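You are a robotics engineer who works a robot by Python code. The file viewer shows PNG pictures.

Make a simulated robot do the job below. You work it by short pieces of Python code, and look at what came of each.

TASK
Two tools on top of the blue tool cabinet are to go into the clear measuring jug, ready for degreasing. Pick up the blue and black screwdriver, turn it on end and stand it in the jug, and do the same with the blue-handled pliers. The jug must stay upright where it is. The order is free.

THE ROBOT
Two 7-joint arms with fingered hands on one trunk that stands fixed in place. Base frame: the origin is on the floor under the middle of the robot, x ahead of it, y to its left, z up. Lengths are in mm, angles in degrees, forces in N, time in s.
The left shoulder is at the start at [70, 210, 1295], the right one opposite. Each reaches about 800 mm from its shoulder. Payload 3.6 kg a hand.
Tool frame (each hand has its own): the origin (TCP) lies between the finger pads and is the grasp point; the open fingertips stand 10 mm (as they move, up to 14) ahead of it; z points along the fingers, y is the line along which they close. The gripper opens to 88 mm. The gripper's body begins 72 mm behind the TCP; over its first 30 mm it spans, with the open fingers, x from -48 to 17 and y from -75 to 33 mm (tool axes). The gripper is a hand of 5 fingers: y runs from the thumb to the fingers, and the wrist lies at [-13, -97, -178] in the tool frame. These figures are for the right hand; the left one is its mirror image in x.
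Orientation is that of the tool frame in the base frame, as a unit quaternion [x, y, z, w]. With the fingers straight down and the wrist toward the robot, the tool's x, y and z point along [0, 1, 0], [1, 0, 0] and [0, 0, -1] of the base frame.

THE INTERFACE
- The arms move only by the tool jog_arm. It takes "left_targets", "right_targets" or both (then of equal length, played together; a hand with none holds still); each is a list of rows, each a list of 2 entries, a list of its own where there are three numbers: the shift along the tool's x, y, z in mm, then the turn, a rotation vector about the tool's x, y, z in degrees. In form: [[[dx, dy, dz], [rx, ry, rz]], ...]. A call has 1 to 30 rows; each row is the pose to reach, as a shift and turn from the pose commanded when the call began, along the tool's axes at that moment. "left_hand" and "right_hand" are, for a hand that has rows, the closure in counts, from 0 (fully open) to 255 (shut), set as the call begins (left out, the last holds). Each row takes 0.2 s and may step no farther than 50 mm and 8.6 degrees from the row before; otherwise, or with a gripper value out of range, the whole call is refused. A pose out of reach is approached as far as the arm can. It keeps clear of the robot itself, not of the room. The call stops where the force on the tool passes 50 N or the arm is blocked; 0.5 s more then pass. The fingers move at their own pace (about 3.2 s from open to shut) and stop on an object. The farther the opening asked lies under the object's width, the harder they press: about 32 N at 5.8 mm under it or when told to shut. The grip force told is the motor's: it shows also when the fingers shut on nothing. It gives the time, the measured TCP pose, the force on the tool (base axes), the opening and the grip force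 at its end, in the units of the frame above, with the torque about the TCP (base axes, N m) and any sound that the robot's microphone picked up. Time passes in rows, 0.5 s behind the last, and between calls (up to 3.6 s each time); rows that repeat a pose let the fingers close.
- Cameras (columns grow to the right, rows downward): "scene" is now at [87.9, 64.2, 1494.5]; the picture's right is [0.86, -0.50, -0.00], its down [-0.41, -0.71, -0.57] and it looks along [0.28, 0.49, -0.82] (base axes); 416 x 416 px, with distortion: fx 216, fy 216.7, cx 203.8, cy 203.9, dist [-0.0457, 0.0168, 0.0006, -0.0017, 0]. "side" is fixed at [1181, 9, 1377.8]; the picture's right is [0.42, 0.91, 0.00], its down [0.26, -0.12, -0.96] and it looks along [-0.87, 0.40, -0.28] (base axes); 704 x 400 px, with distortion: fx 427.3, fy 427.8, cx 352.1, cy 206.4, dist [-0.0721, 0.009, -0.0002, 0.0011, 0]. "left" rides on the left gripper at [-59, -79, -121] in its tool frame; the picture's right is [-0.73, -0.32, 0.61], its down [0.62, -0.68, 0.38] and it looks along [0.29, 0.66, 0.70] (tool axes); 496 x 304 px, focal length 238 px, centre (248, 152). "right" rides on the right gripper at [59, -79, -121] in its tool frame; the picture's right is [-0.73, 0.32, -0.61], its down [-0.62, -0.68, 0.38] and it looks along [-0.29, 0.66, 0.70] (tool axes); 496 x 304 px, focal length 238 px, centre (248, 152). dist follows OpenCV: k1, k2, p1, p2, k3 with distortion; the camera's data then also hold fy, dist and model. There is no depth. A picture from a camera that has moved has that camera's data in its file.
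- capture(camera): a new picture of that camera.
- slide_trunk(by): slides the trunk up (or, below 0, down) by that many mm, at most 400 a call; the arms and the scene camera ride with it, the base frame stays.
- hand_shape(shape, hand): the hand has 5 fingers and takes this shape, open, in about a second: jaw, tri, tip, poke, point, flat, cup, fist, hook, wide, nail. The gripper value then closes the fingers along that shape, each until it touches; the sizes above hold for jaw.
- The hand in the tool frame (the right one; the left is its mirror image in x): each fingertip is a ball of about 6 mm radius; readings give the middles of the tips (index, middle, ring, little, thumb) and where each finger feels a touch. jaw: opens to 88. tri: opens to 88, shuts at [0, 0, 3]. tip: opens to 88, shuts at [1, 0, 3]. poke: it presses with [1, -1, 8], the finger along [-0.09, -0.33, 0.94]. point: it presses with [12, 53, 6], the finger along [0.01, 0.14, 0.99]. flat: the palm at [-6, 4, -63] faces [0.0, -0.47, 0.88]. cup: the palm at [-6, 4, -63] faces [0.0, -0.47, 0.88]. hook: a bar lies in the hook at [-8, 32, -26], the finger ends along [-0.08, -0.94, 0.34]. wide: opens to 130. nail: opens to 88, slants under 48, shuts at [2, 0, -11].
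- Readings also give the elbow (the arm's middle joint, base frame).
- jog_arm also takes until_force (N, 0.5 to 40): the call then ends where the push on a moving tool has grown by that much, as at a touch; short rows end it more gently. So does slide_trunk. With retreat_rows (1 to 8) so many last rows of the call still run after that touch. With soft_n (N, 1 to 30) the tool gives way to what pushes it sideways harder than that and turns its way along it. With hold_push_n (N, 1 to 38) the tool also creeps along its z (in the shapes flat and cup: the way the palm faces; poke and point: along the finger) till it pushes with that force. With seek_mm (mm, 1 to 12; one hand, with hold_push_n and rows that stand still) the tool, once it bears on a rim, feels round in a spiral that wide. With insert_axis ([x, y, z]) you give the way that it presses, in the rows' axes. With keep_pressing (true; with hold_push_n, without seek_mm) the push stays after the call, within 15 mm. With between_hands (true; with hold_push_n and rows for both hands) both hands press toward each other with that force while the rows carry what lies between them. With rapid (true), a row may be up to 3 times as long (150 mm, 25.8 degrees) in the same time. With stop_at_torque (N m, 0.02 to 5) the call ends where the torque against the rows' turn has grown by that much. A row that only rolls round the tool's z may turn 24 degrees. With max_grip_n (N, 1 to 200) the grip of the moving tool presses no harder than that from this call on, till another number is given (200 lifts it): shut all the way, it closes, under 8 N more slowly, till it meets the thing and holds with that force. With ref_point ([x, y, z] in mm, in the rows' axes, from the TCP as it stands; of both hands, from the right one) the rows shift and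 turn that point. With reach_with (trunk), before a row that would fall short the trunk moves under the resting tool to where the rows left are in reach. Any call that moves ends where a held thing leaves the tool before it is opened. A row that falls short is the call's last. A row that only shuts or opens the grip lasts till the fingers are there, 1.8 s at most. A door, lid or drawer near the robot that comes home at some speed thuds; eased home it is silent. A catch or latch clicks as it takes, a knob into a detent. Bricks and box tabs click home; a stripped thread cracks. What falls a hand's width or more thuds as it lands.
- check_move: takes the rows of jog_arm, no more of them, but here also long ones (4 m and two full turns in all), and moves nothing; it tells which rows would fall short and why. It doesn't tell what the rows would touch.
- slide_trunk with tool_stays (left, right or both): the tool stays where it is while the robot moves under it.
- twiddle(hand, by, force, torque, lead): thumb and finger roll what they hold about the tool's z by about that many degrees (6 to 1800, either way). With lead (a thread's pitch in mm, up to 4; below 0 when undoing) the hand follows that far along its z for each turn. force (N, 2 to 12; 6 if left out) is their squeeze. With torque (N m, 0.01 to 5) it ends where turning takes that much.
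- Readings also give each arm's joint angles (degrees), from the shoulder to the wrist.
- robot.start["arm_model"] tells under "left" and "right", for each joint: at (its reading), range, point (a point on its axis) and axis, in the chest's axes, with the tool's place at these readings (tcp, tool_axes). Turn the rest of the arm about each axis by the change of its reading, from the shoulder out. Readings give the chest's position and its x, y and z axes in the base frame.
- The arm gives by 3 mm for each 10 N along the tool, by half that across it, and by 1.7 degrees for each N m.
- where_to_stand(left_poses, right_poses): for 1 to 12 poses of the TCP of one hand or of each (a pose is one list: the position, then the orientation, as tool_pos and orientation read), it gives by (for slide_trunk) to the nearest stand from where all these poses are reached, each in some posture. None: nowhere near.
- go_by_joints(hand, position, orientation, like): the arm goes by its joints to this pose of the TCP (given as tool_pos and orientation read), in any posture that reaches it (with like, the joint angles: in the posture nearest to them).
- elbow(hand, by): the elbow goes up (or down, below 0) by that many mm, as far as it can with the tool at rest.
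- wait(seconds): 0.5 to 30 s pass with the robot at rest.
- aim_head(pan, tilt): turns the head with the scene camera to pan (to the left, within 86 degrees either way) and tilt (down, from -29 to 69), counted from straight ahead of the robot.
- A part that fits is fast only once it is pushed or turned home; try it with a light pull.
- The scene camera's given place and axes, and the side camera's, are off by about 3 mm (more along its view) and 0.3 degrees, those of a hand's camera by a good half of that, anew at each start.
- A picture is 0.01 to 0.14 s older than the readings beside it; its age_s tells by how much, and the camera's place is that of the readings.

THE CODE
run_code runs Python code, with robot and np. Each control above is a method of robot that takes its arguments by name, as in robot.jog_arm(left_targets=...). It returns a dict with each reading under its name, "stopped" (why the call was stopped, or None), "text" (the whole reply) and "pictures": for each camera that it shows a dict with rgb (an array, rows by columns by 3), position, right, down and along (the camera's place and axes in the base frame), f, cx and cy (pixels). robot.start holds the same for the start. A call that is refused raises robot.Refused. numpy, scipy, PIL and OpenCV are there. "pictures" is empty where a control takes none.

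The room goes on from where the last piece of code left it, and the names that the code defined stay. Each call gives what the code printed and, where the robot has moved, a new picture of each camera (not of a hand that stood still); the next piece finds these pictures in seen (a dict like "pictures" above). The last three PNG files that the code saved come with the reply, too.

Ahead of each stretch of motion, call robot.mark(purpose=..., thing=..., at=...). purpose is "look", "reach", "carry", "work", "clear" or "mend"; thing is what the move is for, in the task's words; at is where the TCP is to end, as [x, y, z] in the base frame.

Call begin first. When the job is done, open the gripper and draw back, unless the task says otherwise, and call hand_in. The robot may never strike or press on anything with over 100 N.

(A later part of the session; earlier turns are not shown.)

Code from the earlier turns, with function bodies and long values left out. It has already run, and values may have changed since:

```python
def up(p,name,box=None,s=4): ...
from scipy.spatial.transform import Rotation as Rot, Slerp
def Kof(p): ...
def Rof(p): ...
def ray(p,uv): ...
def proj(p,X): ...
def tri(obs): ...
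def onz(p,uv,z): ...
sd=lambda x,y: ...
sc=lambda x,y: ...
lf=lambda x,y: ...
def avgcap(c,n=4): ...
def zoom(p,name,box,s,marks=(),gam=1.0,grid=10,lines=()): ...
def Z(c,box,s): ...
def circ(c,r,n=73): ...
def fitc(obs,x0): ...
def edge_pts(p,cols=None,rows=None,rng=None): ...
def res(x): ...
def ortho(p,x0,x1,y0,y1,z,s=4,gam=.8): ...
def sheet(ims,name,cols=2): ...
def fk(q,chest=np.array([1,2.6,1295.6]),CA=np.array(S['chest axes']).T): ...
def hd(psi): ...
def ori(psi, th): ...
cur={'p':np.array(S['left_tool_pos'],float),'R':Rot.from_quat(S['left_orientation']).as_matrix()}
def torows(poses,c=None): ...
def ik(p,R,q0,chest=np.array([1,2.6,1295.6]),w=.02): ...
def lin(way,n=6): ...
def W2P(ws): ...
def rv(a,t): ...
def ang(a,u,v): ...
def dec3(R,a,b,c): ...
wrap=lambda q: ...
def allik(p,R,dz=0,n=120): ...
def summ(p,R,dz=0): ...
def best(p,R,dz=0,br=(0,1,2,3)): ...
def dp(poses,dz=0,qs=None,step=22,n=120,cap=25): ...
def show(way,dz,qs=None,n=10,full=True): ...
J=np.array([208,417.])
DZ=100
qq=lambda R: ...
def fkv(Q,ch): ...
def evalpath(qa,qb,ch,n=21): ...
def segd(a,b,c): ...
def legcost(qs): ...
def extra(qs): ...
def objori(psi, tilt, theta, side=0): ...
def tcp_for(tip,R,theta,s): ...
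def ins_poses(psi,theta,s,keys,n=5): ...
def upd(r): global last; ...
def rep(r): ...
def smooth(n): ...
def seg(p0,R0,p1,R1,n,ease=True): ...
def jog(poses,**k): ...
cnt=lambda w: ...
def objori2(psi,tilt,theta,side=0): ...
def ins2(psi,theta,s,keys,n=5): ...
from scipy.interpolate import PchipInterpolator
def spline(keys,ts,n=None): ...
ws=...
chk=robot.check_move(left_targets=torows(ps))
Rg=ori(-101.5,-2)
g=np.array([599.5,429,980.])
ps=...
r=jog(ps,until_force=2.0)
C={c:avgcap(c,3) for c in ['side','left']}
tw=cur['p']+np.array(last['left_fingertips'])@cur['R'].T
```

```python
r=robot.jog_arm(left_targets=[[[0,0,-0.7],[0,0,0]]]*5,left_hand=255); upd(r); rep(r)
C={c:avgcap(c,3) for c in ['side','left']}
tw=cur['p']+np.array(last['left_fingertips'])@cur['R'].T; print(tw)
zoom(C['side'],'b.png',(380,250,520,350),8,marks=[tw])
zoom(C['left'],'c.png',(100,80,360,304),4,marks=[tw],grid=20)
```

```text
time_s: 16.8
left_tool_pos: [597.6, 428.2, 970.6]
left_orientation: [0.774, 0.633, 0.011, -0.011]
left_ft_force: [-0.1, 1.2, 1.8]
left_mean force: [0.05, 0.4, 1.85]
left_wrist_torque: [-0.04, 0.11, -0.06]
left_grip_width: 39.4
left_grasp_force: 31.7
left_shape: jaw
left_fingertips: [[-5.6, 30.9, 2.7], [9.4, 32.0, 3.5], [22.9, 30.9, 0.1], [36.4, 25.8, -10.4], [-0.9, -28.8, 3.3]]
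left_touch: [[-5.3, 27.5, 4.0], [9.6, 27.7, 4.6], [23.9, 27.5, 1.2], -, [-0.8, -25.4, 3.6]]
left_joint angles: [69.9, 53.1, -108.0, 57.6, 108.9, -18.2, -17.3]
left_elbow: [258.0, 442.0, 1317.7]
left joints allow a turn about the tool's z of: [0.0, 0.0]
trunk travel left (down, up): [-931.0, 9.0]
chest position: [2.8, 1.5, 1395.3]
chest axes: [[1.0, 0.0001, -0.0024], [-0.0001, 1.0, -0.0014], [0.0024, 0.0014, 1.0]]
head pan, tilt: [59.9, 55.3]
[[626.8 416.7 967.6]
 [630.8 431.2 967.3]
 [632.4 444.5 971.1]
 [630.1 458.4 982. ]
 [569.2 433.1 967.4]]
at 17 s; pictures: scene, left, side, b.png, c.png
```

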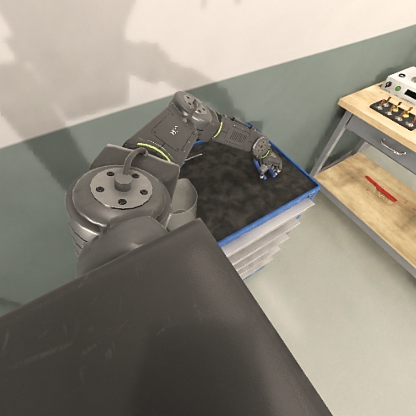

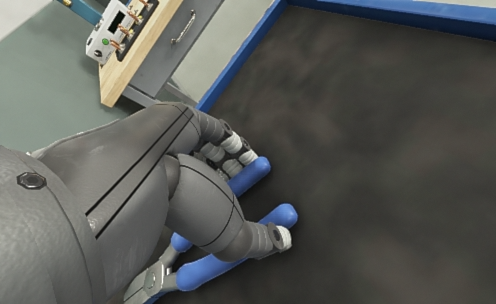

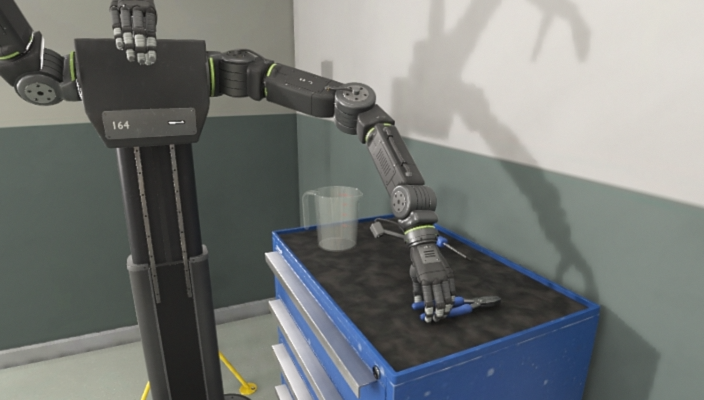

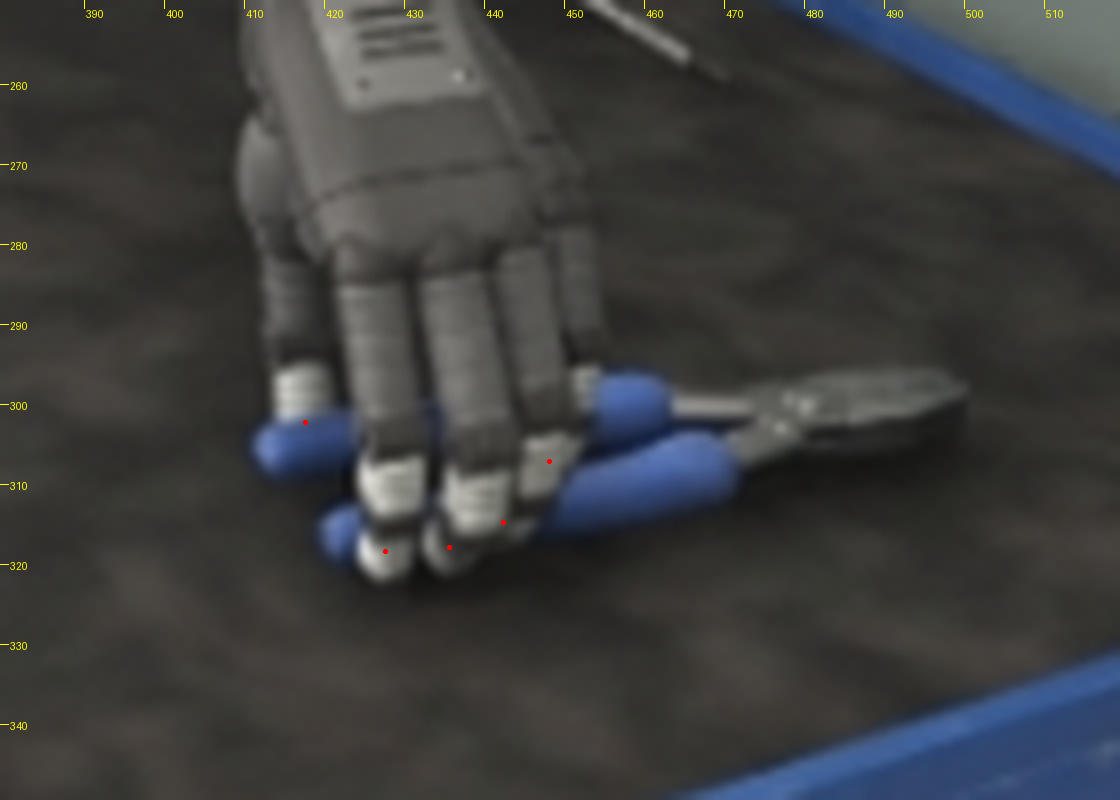

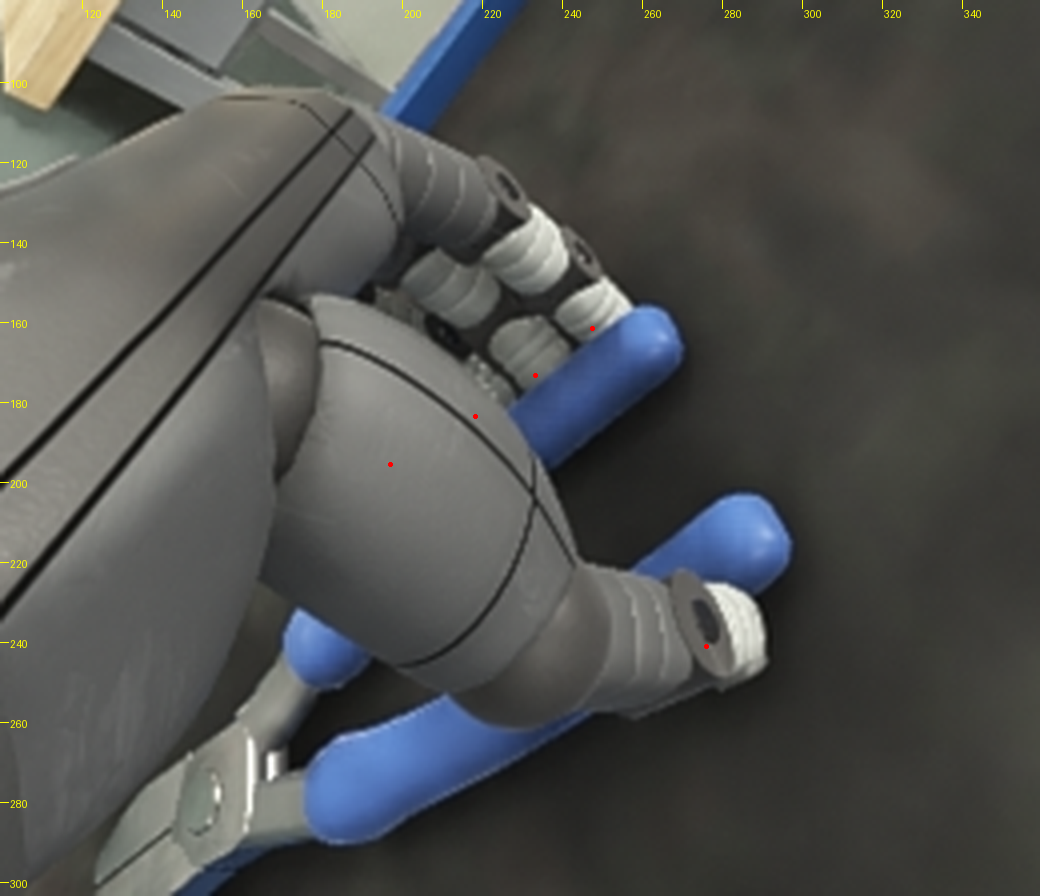

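```python
G0=C['left']
tipT=cur['R'].T@(np.array([629,585,967.])-cur['p']); print(tipT)
def pspline(keys,ts):
    from scipy.spatial.transform import RotationSpline
    f=PchipInterpolator(ts,np.array([k[0] for k in keys],float)); R0=keys[0][1]
    g=PchipInterpolator(ts,np.array([Rot.from_matrix(R0.T@k[1]).as_rotvec() for k in keys]))
    return [(f(t),R0@Rot.from_rotvec(g(t)).as_matrix()) for t in range(1,ts[-1]+1)]
qn=np.array(last['left_joint angles'])
for psi in (-115,-100,-85,-72,-60):
  for side in (-18,-10,0):
    ins=ins2(psi,3,160,[(1135,25,0,side),(1045,24,25,side/2),(964,22,34,0)],3)
    keys=[(cur['p'],cur['R']),([592,428,1020],ori(-101,9)),([500,410,1160],objori2((psi-101)/2,42,3,side/2)),([370,385,1275],objori2(psi,27,3,side)),ins[0]]
    ps=pspline(keys,[0,3,9,15,19])+ins[1:]
    t=robot.check_move(left_targets=torows(ps))['text'].split('\n')[0]
    d=dp(ps,DZ,step=30)
    print(psi,side,t[:230],'| dp',None if d is None else (round(d[0]),round(min(x[1] for x in d[1]))))
```

```text
[159.7  -0.3   8.5]
-115 -18 left hand would fall short: row 14, 15, 16, 17, 18, 19 (row 14: joint 3, 6 at its end (1 is at the shoulder); short by 6.0 mm and 1.0 degrees; another posture of the arm reaches the last pose; with reach_with the robot looks for a | dp (197, -3)
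-115 -10 every row is in reach | dp (93, 1)
-115 0 every row is in reach | dp (62, 5)
-100 -18 every row is in reach | dp (32, 11)
-100 -10 every row is in reach | dp (38, 8)
-100 0 every row is in reach | dp (38, 10)
-85 -18 every row is in reach | dp (30, 11)
-85 -10 every row is in reach | dp (56, 5)
-85 0 every row is in reach | dp (39, 4)
-72 -18 every row is in reach | dp (37, 6)
-72 -10 every row is in reach | dp (39, 9)
-72 0 every row is in reach | dp (38, 6)
-60 -18 every row is in reach | dp (42, 10)
-60 -10 every row is in reach | dp (45, 5)
-60 0 every row is in reach | dp (67, 1)
at 17 s; pictures: scene, side
```

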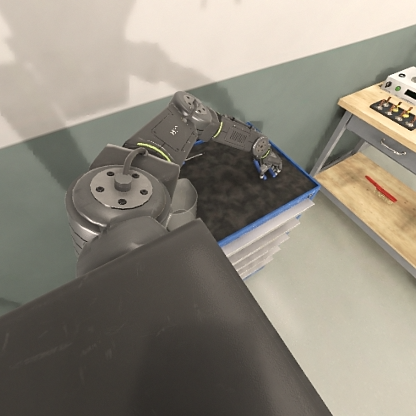

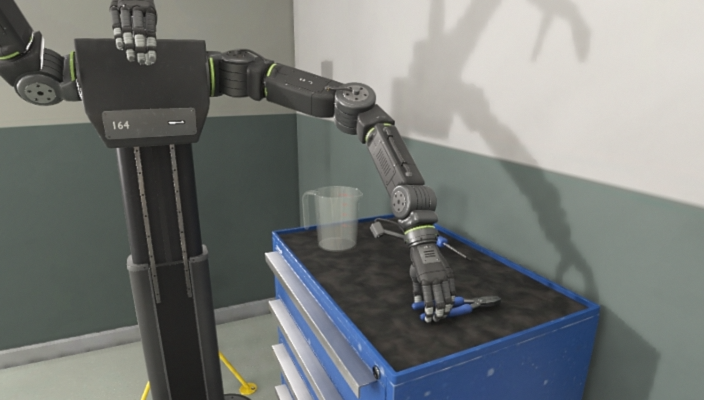

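```python
PSI=-97
fin=ins2(PSI,3,160,[(1135,25,0,-6),(964,22,34,0)],1)
robot.mark(purpose='carry',thing='blue-handled pliers',at=fin[-1][0].round().tolist())
keys=[(cur['p'],cur['R']),([597,428,990],ori(-101.3,1.5)),([588,428,1040],ori(-101,14)),([530,412,1140],ori(-99,45)),([460,398,1205],objori2(PSI,26,3,-3))]
ps=pspline(keys,[0,3,6,11,16])
print(np.array([p+R@tipT for p,R in ps]))
chk=robot.check_move(left_targets=torows(ps)); print(chk['text'])
if 'every row' in chk['text']:
    r=jog(ps); rep(r)
    C={c:avgcap(c,3) for c in ['side','left','scene']}
    tw=cur['p']+np.array(last['left_fingertips']+[tipT])@cur['R'].T; print(tw)
    zoom(C['side'],'b.png',(290,120,490,290),6,marks=[tw])
    sheet([zoom(G0,None,(100,80,360,304),3,grid=20),zoom(C['left'],None,(100,80,360,304),3,marks=[tw],grid=20)],'c.png')
```

```text
[[ 628.8  584.9  969.3]
 [ 628.5  584.7  972.9]
 [ 627.9  584.4  977.3]
 [ 626.1  583.6  982.3]
 [ 622.2  581.6  987.8]
 [ 616.9  578.2  993.1]
 [ 608.4  571.8  997.6]
 [ 595.5  560.8 1001.9]
 [ 579.6  546.5 1007.1]
 [ 562.7  531.1 1013.5]
 [ 546.4  517.6 1021. ]
 [ 530.6  506.2 1029. ]
 [ 514.   495.2 1037.2]
 [ 496.7  484.9 1045.4]
 [ 478.9  475.9 1053.6]
 [ 460.7  468.4 1061.4]]
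every row is in reach
left fingertips at the last pose, as now bent (base frame): [[490.0, 388.0, 1206.0], [491.0, 395.0, 1193.0], [491.0, 404.0, 1183.0], [487.0, 420.0, 1177.0], [430.0, 397.0, 1205.0]]
time_s: 20.6
left_tool_pos: [460.4, 397.4, 1203.9]
left_orientation: [0.636, 0.581, -0.394, 0.321]
left_ft_force: [0.2, -0.4, -2.1]
left_wrist_torque: [-0.02, -0.02, 0.01]
left_grip_width: 39.3
left_grasp_force: 31.9
left_shape: jaw
left_fingertips: [[-5.6, 30.9, 2.7], [9.3, 31.6, 3.7], [22.1, 28.4, 0.3], [36.4, 25.8, -10.4], [0.0, -29.0, 2.8]]
left_touch: [[-6.0, 27.8, 4.1], [8.8, 28.1, 5.6], [21.5, 26.7, 5.5], -, [0.0, -25.7, 3.6]]
left_joint angles: [62.1, 87.1, -80.8, 82.7, 163.2, -57.2, -23.4]
left_elbow: [113.0, 520.3, 1379.1]
left joints allow a turn about the tool's z of: [0.0, -70.0]
trunk travel left (down, up): [-931.0, 9.0]
chest position: [2.8, 2.4, 1395.0]
chest axes: [[1.0, 0.0, -0.0022], [0.0, 1.0, -0.0019], [0.0022, 0.0019, 1.0]]
head pan, tilt: [59.9, 55.3]
[[ 490.6  388.7 1206. ]
 [ 491.4  395.  1192.4]
 [ 488.9  404.5 1183. ]
 [ 487.9  421.  1175.8]
 [ 431.3  398.4 1204. ]
 [ 461.3  467.6 1060.2]]
at 21 s; pictures: scene, left, side, b.png, c.png
```

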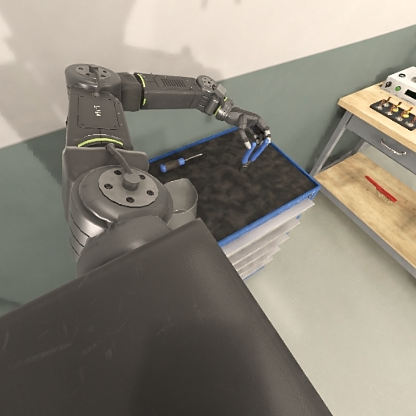

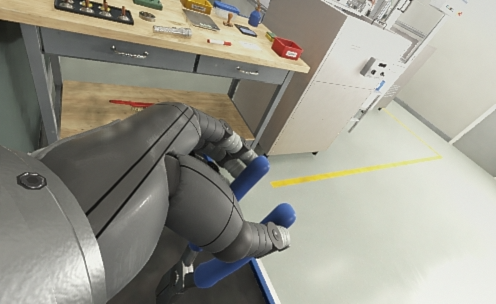

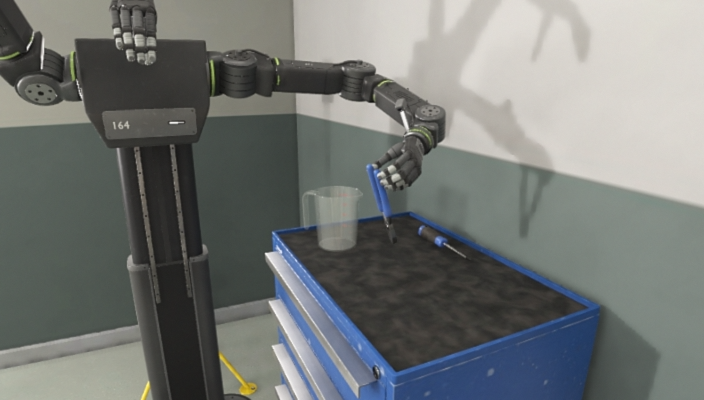

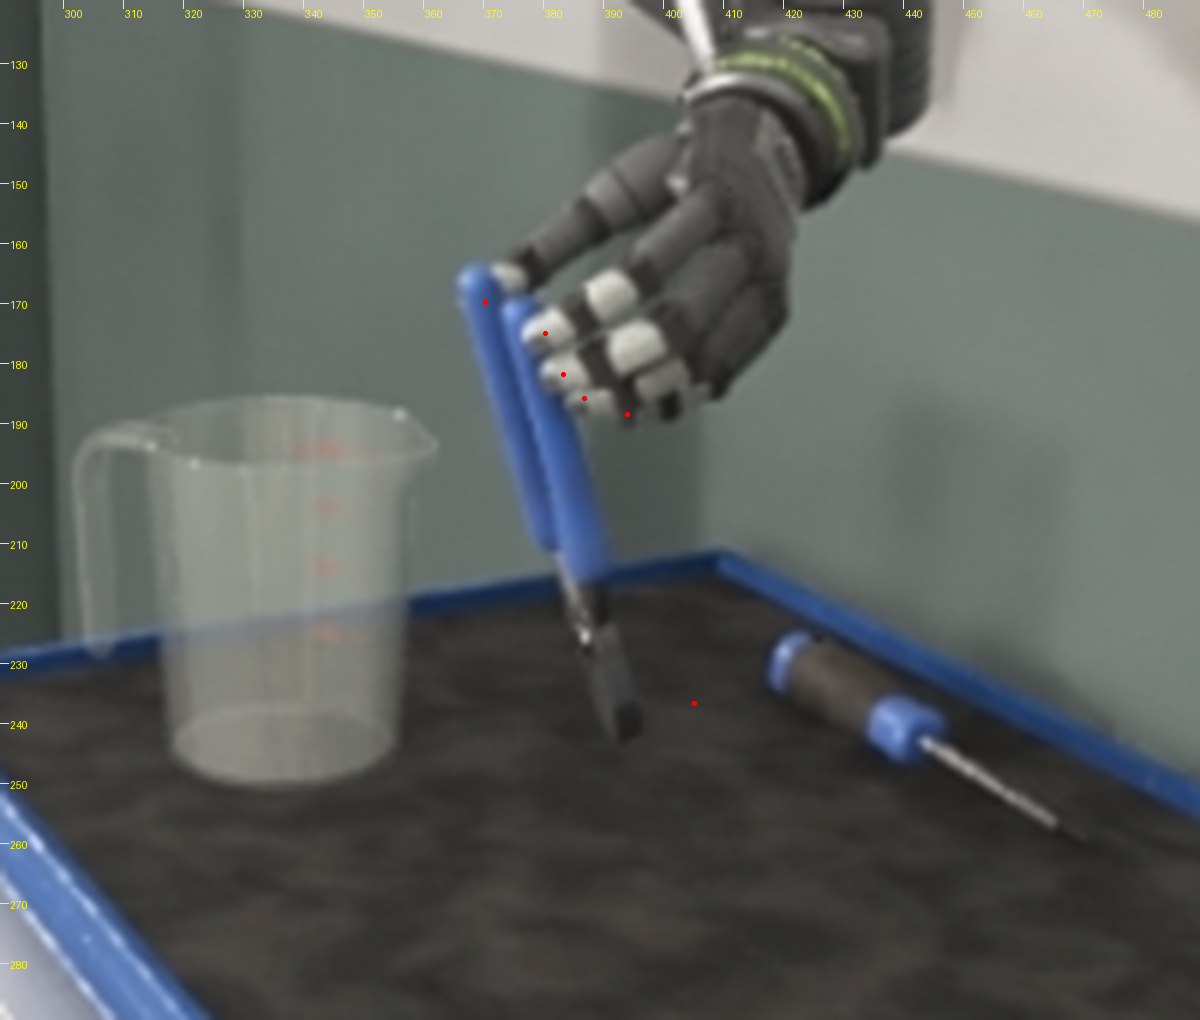

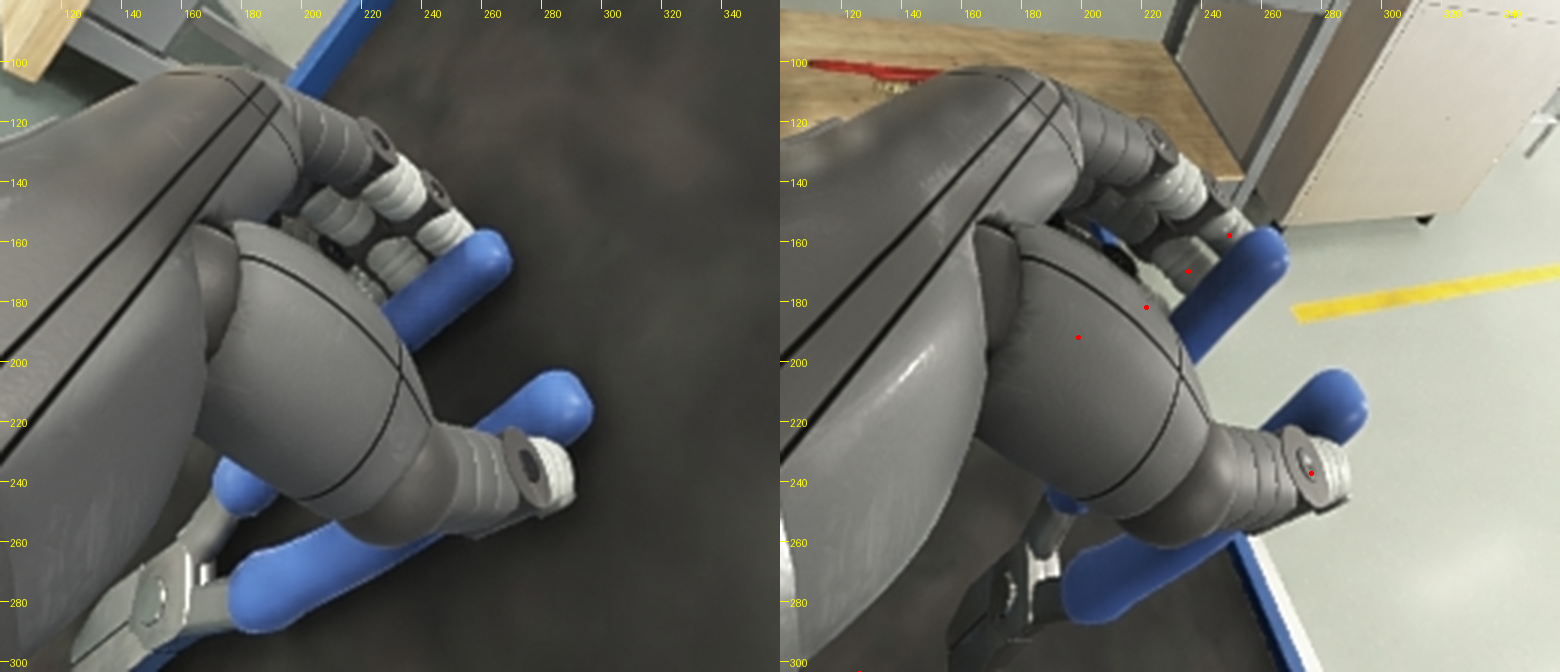

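```python
def onplane(p,uv,o_,n_):
    o,v=ray(p,uv); return o+v*((o_-o)@n_)/(v@n_)
X=onplane(C['side'],(290+628/6-.5,120+738/6-.5),cur['p'],cur['R'][:,1]); tipT=cur['R'].T@(X-cur['p']); print(X,tipT,np.linalg.norm(tipT))
TH=np.degrees(np.arctan2(tipT[2]-3.5,tipT[0])); print(TH)
def ins3(psi,keys,n):
    o=[]
    for z,tilt,off,side in [np.array(keys[0],float)]+lin(keys,n):
        R=objori2(psi,tilt,TH,side); o.append((np.r_[J,z]-hd(psi)*off-R@tipT,R))
    return o
handpts=np.array(last['left_fingertips']+[[40,32,-25],[41,25,-40],[40,8,-58],[38,-20,-85],[0,-42,-10],[0,-46,-35],[25,38,-15],[10,40,-12]])
for psi in (-100,-90,-80,-70):
  for side in (-10,0):
   for tl in (15,25):
    ins=ins3(psi,[(1132,tl,0,side),(1045,20,22,side/2),(965,20,33,0)],4)
    keys=[(cur['p'],cur['R']),([365,385,1278],objori2((psi+PSI)/2,(17+tl)/2,TH,side/2)),ins[0]]
    ps=pspline(keys,[0,5,11])+ins[1:]
    t=robot.check_move(left_targets=torows(ps))['text'].split('\n')[0]
    print(psi,side,tl,t[:200])
p,R=ins[-1]; w=p+handpts@R.T; print(p); print(np.c_[np.linalg.norm(w[:,:2]-J,axis=1),w[:,2]-1106])
```

```text
[ 458.2  442.7 1050.1] [156.4   0.   35.5] 160.38473833718663
11.553273001092544
-100 -10 15 every row is in reach
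-100 -10 25 every row is in reach
-100 0 15 every row is in reach
-100 0 25 every row is in reach
-90 -10 15 every row is in reach
-90 -10 25 every row is in reach
-90 0 15 every row is in reach
-90 0 25 every row is in reach
-80 -10 15 every row is in reach
-80 -10 25 every row is in reach
-80 0 15 every row is in reach
-80 0 25 every row is in reach
-70 -10 15 every row is in reach
-70 -10 25 every row is in reach
-70 0 15 every row is in reach
-70 0 25 every row is in reach
[ 214.4  399.5 1116.9]
[[ 39.   14.2]
 [ 35.8   1. ]
 [ 29.3  -8.1]
 [ 27.4 -14.7]
 [ 35.8   9.4]
 [ 39.8 -10.2]
 [ 44.6  -3.2]
 [ 52.4   7.1]
 [ 76.4  22.9]
 [ 43.2  16.1]
 [ 47.3  29.2]
 [ 38.7  -2.6]
 [ 40.1   8.6]]
at 21 s; pictures: scene, side
```

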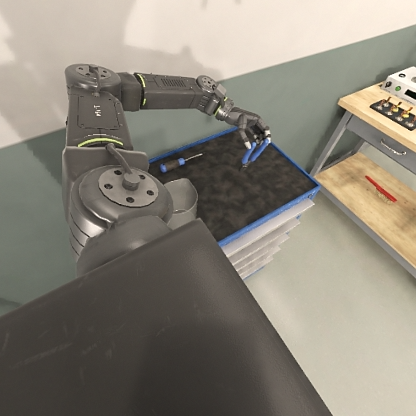

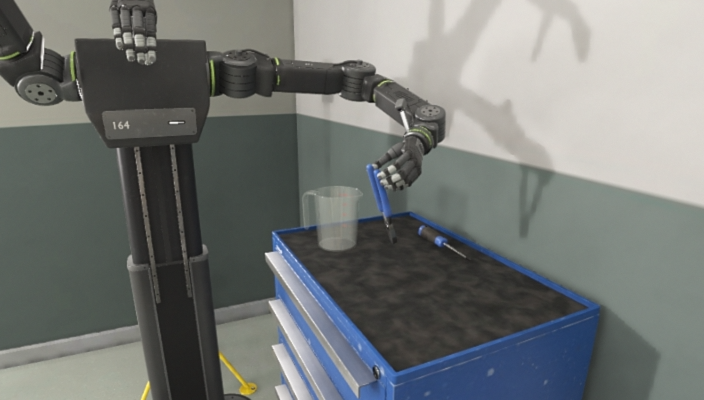

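```python
PSI=-88
ins=ins3(PSI,[(1132,17,0,-6),(1045,21,20,-3),(965,23,32,0)],4)
robot.mark(purpose='carry',thing='blue-handled pliers',at=ins[-1][0].round().tolist())
keys=[(cur['p'],cur['R']),([440,395,1228],objori2(-96,17,TH,-3)),([360,385,1288],objori2(-92,17,TH,-4)),(ins[0][0]+[22,2,5],ins[0][1]),ins[0]]
ps=pspline(keys,[0,2,6,12,14]); print(np.array([p+R@tipT for p,R in ps]))
chk=robot.check_move(left_targets=torows(ps+ins[1:])); print(chk['text'])
def look(extra=[]):
    global C,tw
    C={c:avgcap(c,3) for c in ['side','left','scene']}
    tw=cur['p']+np.array(last['left_fingertips']+list(extra))@cur['R'].T; print(tw)
    L=[circ([*J,1106],58),circ([*J,963],48)]
    zoom(C['side'],'a.png',(280,110,420,260),7,marks=[tw],lines=L)
    zoom(C['left'],'b.png',(0,0,496,304),3,marks=[tw],grid=20,gam=.8)
    zoom(C['scene'],'c.png',(130,130,260,250),7,marks=[tw],lines=L,gam=.8)
if 'every row' in chk['text']:
    r=jog(ps); rep(r); look([tipT])
```

```text
[[ 449.   441.  1061.4]
 [ 436.5  439.2 1073.9]
 [ 419.3  437.  1090.5]
 [ 397.1  434.2 1110.1]
 [ 373.3  431.4 1126.6]
 [ 350.8  429.  1134. ]
 [ 329.2  427.  1134.9]
 [ 306.8  425.1 1135.6]
 [ 284.7  423.4 1136.2]
 [ 263.9  421.7 1136.6]
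 [ 245.3  420.3 1136.9]
 [ 230.   419.  1137. ]
 [ 217.9  417.9 1135.3]
 [ 208.   417.  1132. ]]
every row is in reach
left fingertips at the last pose, as now bent (base frame): [[239.0, 386.0, 1116.0], [240.0, 393.0, 1104.0], [236.0, 404.0, 1095.0], [233.0, 420.0, 1090.0], [179.0, 387.0, 1112.0]]
time_s: 24.0
left_tool_pos: [223.5, 372.8, 1285.2]
left_orientation: [0.582, 0.634, -0.384, 0.335]
left_ft_force: [-0.5, 0.1, -1.5]
left_wrist_torque: [-0.02, 0.0, 0.01]
left_grip_width: 39.0
left_grasp_force: 31.8
left_shape: jaw
left_fingertips: [[-5.6, 30.9, 2.7], [8.8, 30.5, 3.8], [22.1, 28.4, 0.3], [36.4, 25.8, -10.4], [0.0, -29.0, 2.8]]
left_touch: [[-6.5, 28.2, 3.6], [9.7, 27.5, 3.7], [22.2, 27.0, 4.9], -, [0.1, -25.5, 3.2]]
left_joint angles: [90.2, 139.7, -95.0, 125.4, 149.9, -64.9, -5.1]
left_elbow: [-145.4, 431.9, 1391.2]
left joints allow a turn about the tool's z of: [40.0, -130.0]
trunk travel left (down, up): [-931.0, 9.0]
chest position: [0.7, 1.3, 1393.3]
chest axes: [[1.0, 0.0, -0.0008], [0.0, 1.0, -0.0015], [0.0008, 0.0015, 1.0]]
head pan, tilt: [59.9, 55.3]
[[ 254.7  368.6 1285.8]
 [ 252.9  374.6 1272.7]
 [ 249.6  384.  1263. ]
 [ 245.8  400.1 1256. ]
 [ 194.6  369.5 1286.7]
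 [ 207.3  416.9 1131.8]]
at 24 s; pictures: scene, left, side, a.png, b.png, c.png
```

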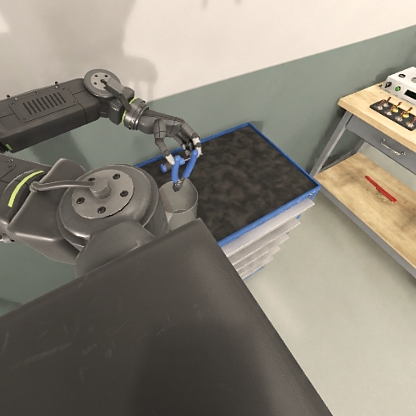

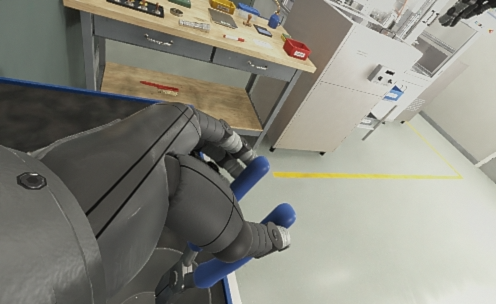

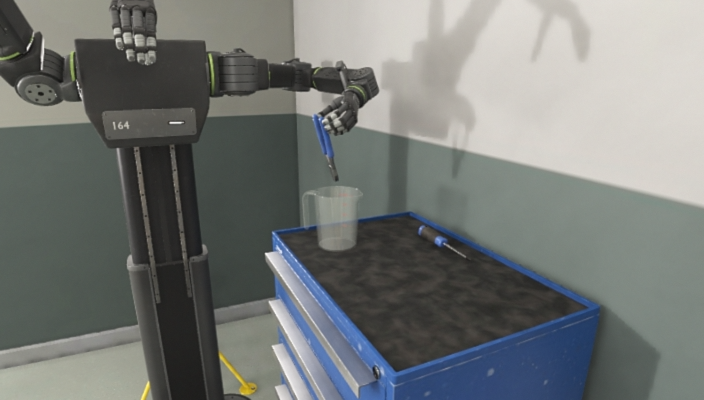

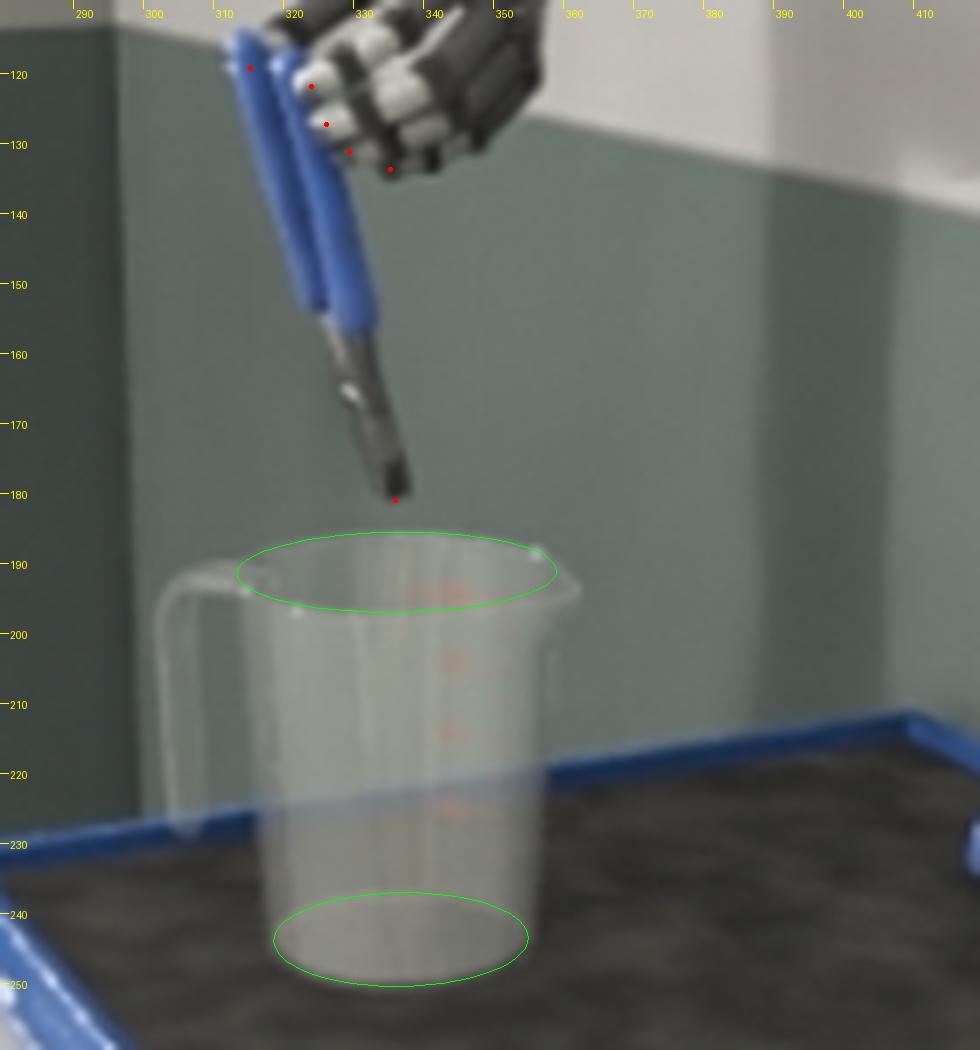

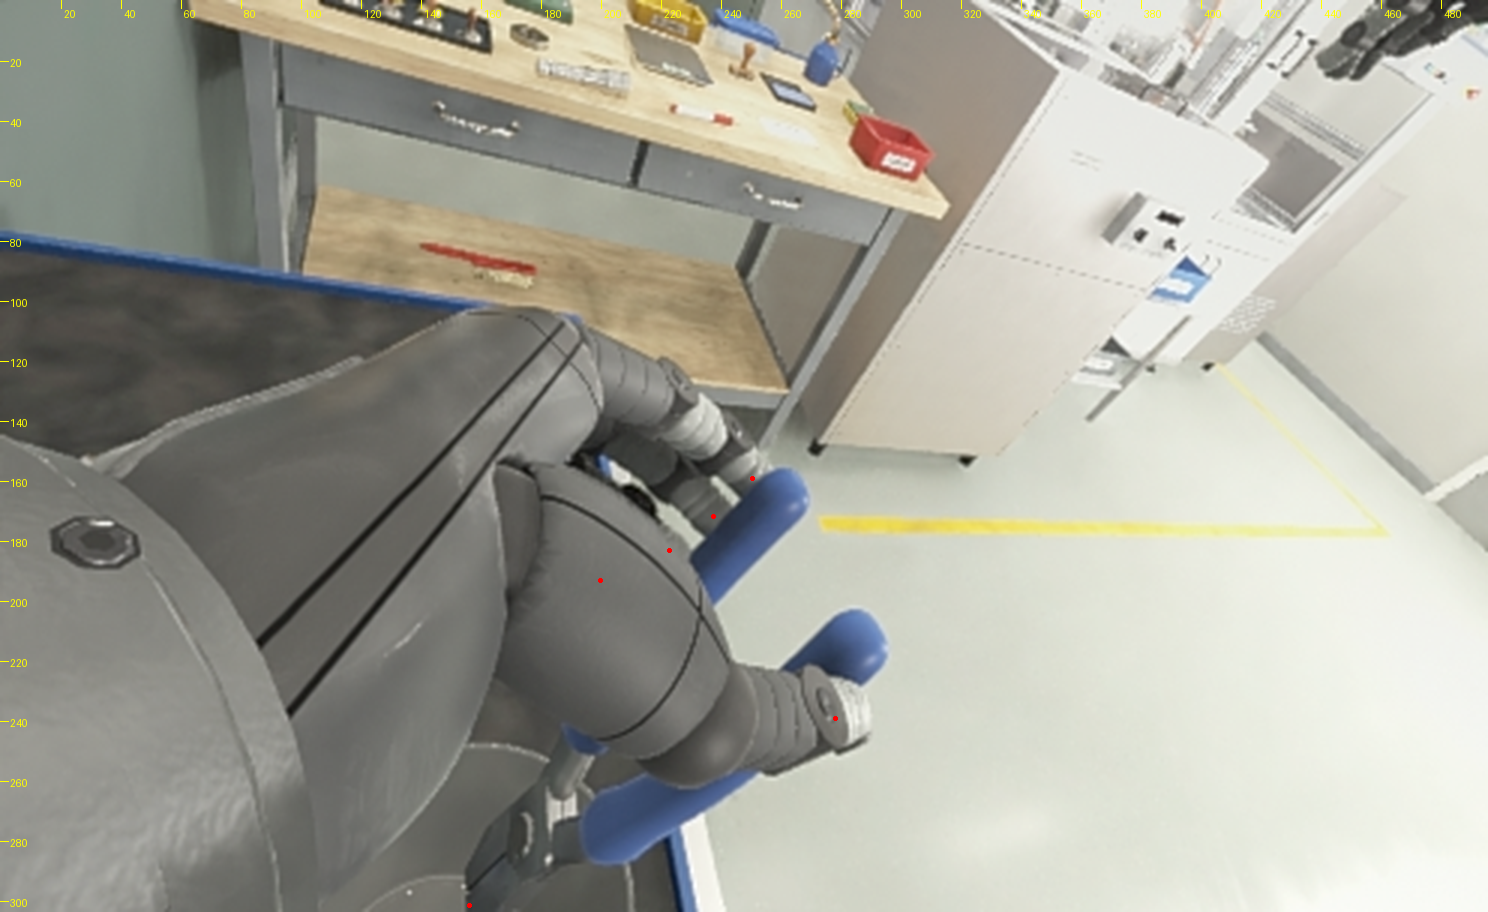

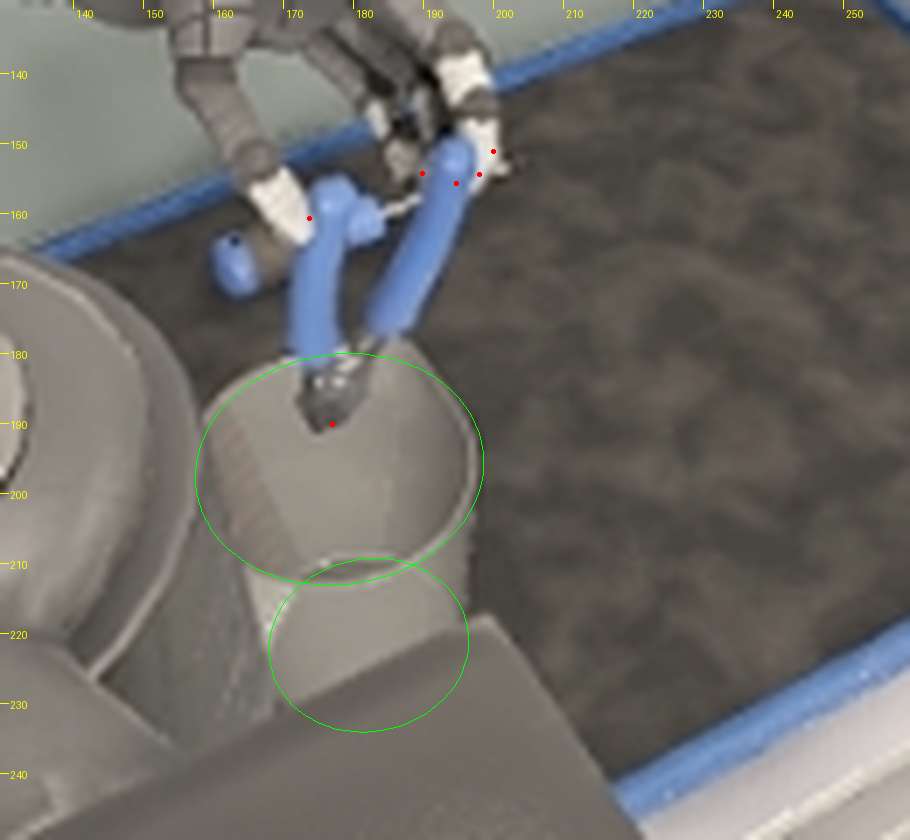

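```python
k=PchipInterpolator([0,2,6,10],np.array([(1132,17,0,-6),(1108,18,5,-5.3),(1030,21.3,22,-2.3),(983,22.6,32,0)]))(np.arange(1,11))
ps=[ins3(PSI,[a,a],1)[0] for a in k]
r=jog(ps); print(r['left_tool_pos'],r['left_ft_force'],r.get('left_touch'),r['stopped'])
if r['stopped'] is None and r['left_ft_force'][2]<-0.7 and np.hypot(*r['left_ft_force'][:2])<1.5:
    ps=ins3(PSI,[(983,22.6,32,0),(959,22.6,32,0)],12)[1:]
    r=jog(ps,until_force=1.8)
rep(r); look([tipT])
```

```text
[208.5, 391.3, 1133.4] [0.2, 0.3, -2.0] [[-6.4, 28.4, 4.5], [9.5, 28.4, 4.3], [21.8, 26.9, 4.4], None, [-1.0, -25.1, 3.2]] None
time_s: 29.4
left_tool_pos: [208.6, 392.1, 1112.5]
left_orientation: [0.614, 0.635, -0.324, 0.339]
left_ft_force: [0.6, -0.2, -0.6]
left_wrist_torque: [-0.01, -0.03, -0.04]
left_grip_width: 39.0
left_grasp_force: 31.9
left_shape: jaw
left_fingertips: [[-5.7, 30.7, 2.9], [8.4, 31.4, 3.6], [23.2, 28.5, 0.7], [36.4, 25.8, -10.4], [-0.1, -28.2, 3.2]]
left_touch: [[-6.2, 28.4, 3.5], [8.6, 27.9, 4.1], [21.9, 26.7, 5.3], -, [-0.9, -25.3, 3.3]]
left_joint angles: [103.7, 139.1, -128.9, 112.1, 139.8, -58.0, -34.1]
left_elbow: [-139.8, 424.9, 1327.1]
left joints allow a turn about the tool's z of: [40.0, -180.0]
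trunk travel left (down, up): [-930.0, 10.0]
chest position: [1.0, 1.6, 1393.3]
chest axes: [[1.0, 0.0, -0.0011], [0.0, 1.0, -0.0017], [0.0011, 0.0017, 1.0]]
head pan, tilt: [59.9, 55.3]
stopped in row 12 (left hand): the force on the tool changed by as much as was asked; the commanded pose now lies on the row's line, as far along as the tool got
[[ 239.5  387.6 1115.7]
 [ 240.   395.  1103.7]
 [ 236.7  405.5 1093. ]
 [ 233.5  422.  1088.3]
 [ 180.5  388.4 1110.7]
 [ 207.2  450.3  963.1]]
at 29 s; pictures: scene, left, side, a.png, b.png, c.png
```

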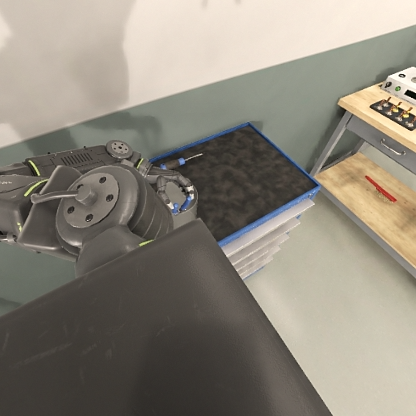

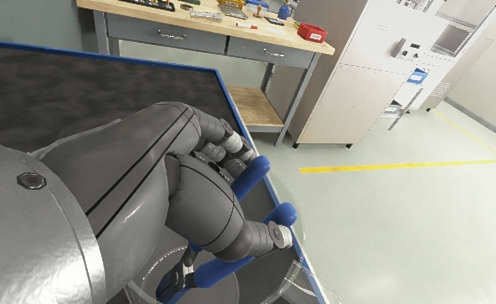

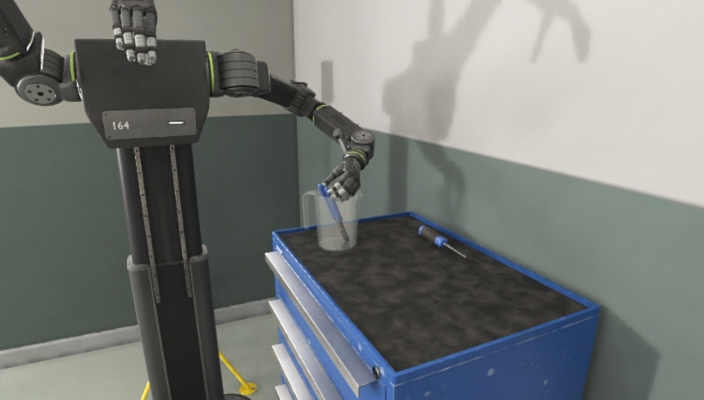

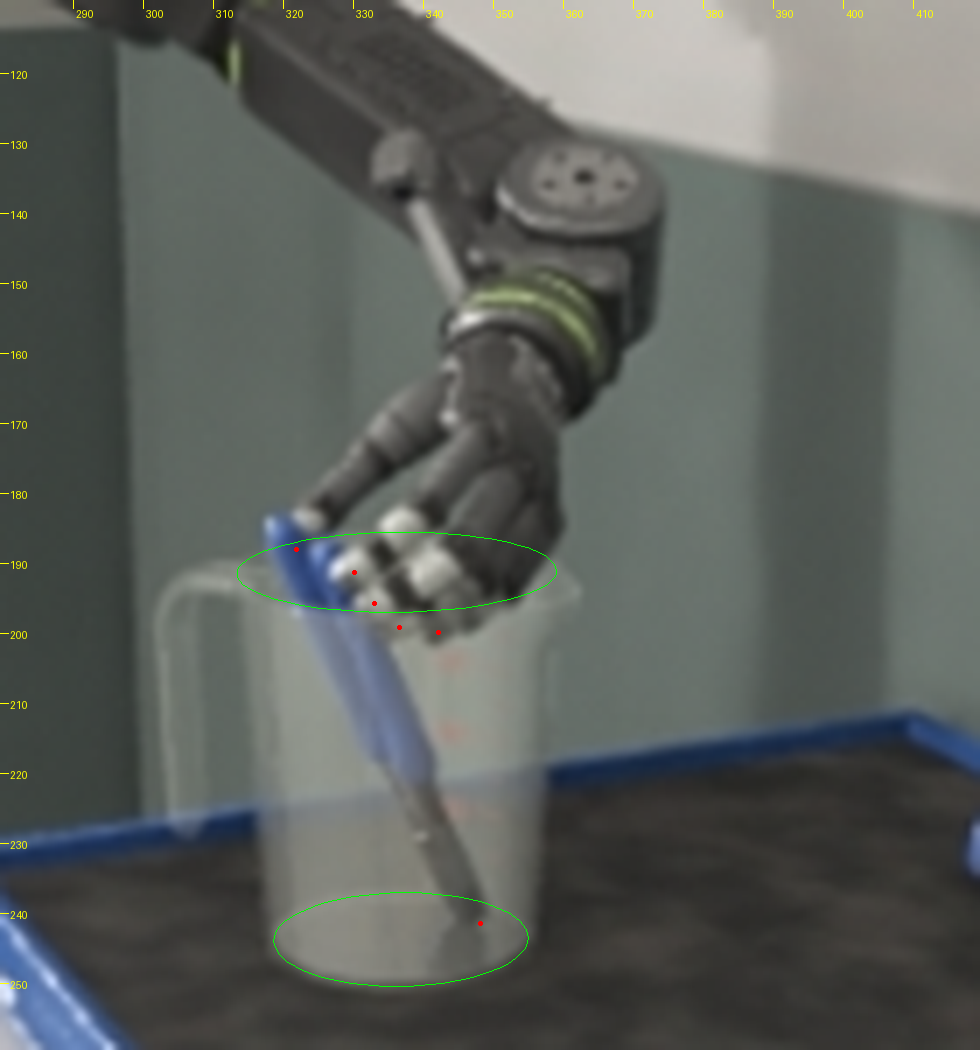

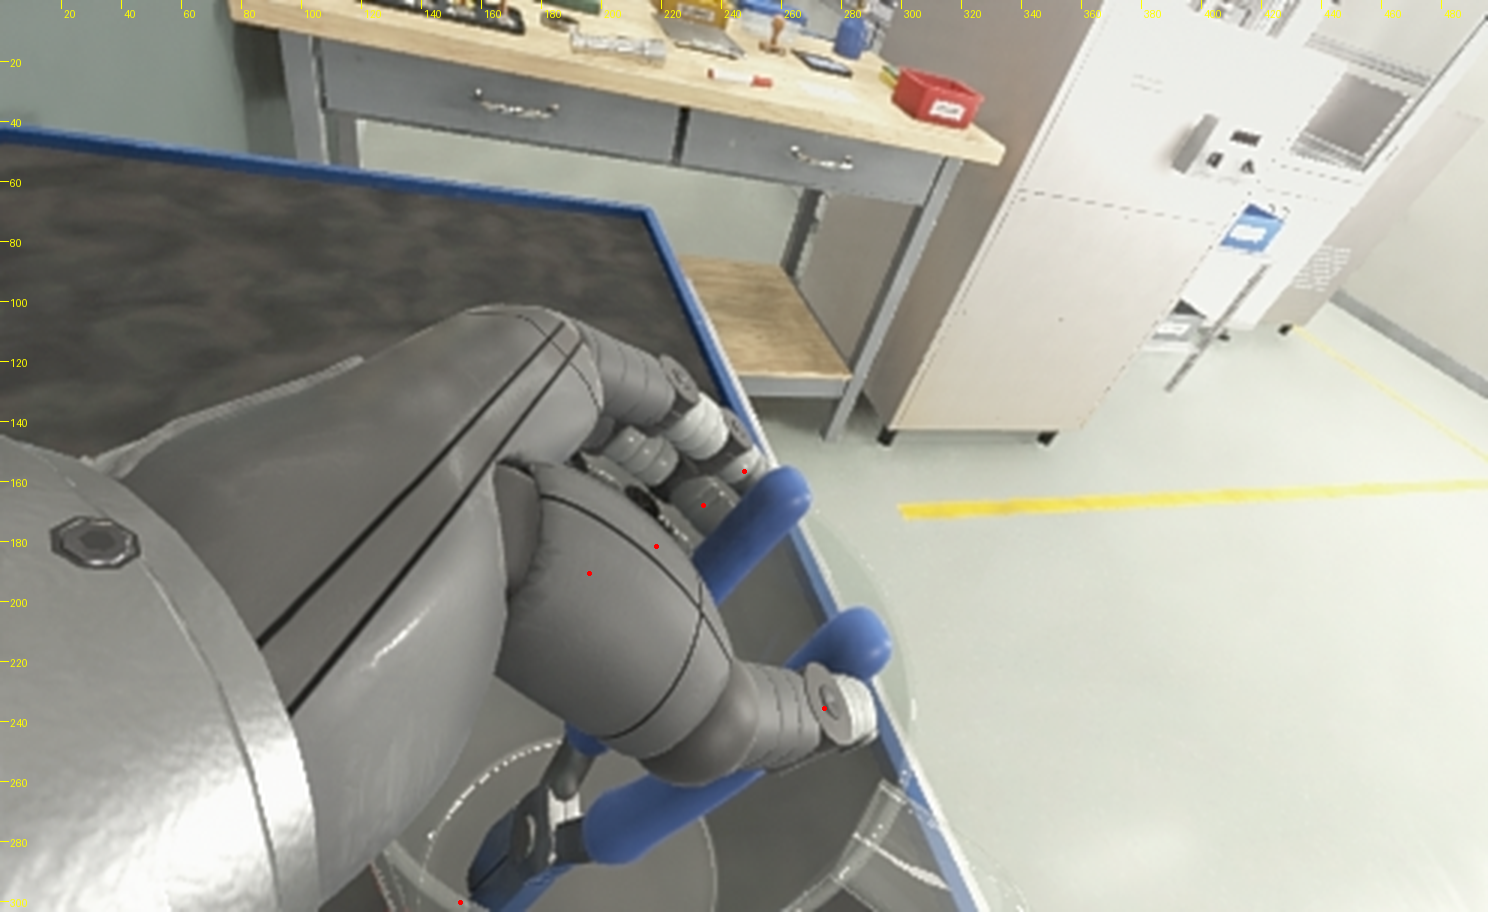

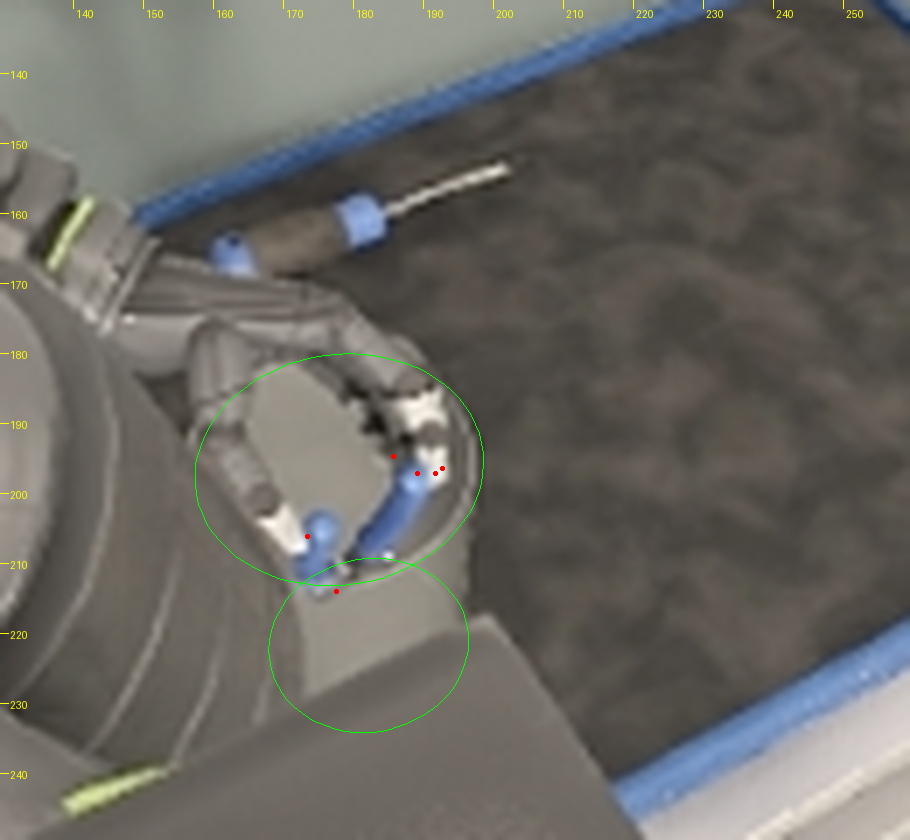

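```python
robot.mark(purpose='clear',thing='blue-handled pliers',at=[209,402,1180])
r=robot.jog_arm(left_targets=[[[0,0,0],[0,0,0]]],left_hand=85); upd(r)
print(r['time_s'],r['left_grip_width'],r['left_fingertips'],r.get('left_touch'),r['left_ft_force'],[l for l in r['text'].split('\n') if 'sound' in l or 'stopped' in l])
if r['left_grip_width']>54 and not r.get('left_touch'):
    r=jog(seg(cur['p'],cur['R'],[209,402,1180],cur['R'],5))
rep(r); look()
```

```text
30.9 58.7 [[-4.8, 35.9, 3.0], [8.7, 35.1, 3.5], [23.2, 35.3, -0.3], [36.7, 36.7, -9.9], [0.2, -37.6, 2.4]] None [-0.1, 0.3, 0.9] []
time_s: 32.8
left_tool_pos: [207.7, 403.2, 1178.9]
left_orientation: [0.614, 0.636, -0.324, 0.338]
left_ft_force: [-0.1, 0.3, -0.7]
left_wrist_torque: [-0.02, 0.03, 0.03]
left_grip_width: 58.1
left_grasp_force: 0.0
left_shape: jaw
left_fingertips: [[-4.8, 35.9, 3.0], [9.3, 35.9, 4.5], [23.2, 35.3, -0.3], [36.7, 36.7, -9.9], [0.2, -37.6, 2.4]]
left_joint angles: [97.6, 140.4, -115.3, 116.3, 143.0, -62.2, -26.8]
left_elbow: [-146.2, 428.1, 1355.6]
left joints allow a turn about the tool's z of: [40.0, -160.0]
trunk travel left (down, up): [-930.0, 10.0]
chest position: [0.6, 1.2, 1393.3]
chest axes: [[1.0, 0.0, -0.0008], [0.0, 1.0, -0.0014], [0.0008, 0.0014, 1.0]]
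head pan, tilt: [59.9, 55.3]
[[ 243.8  399.3 1181.3]
 [ 243.6  406.  1168.8]
 [ 242.5  417.8 1160. ]
 [ 243.4  433.3 1154.2]
 [ 170.2  399.9 1177.3]]
at 33 s; pictures: scene, left, side, a.png, b.png, c.png
```

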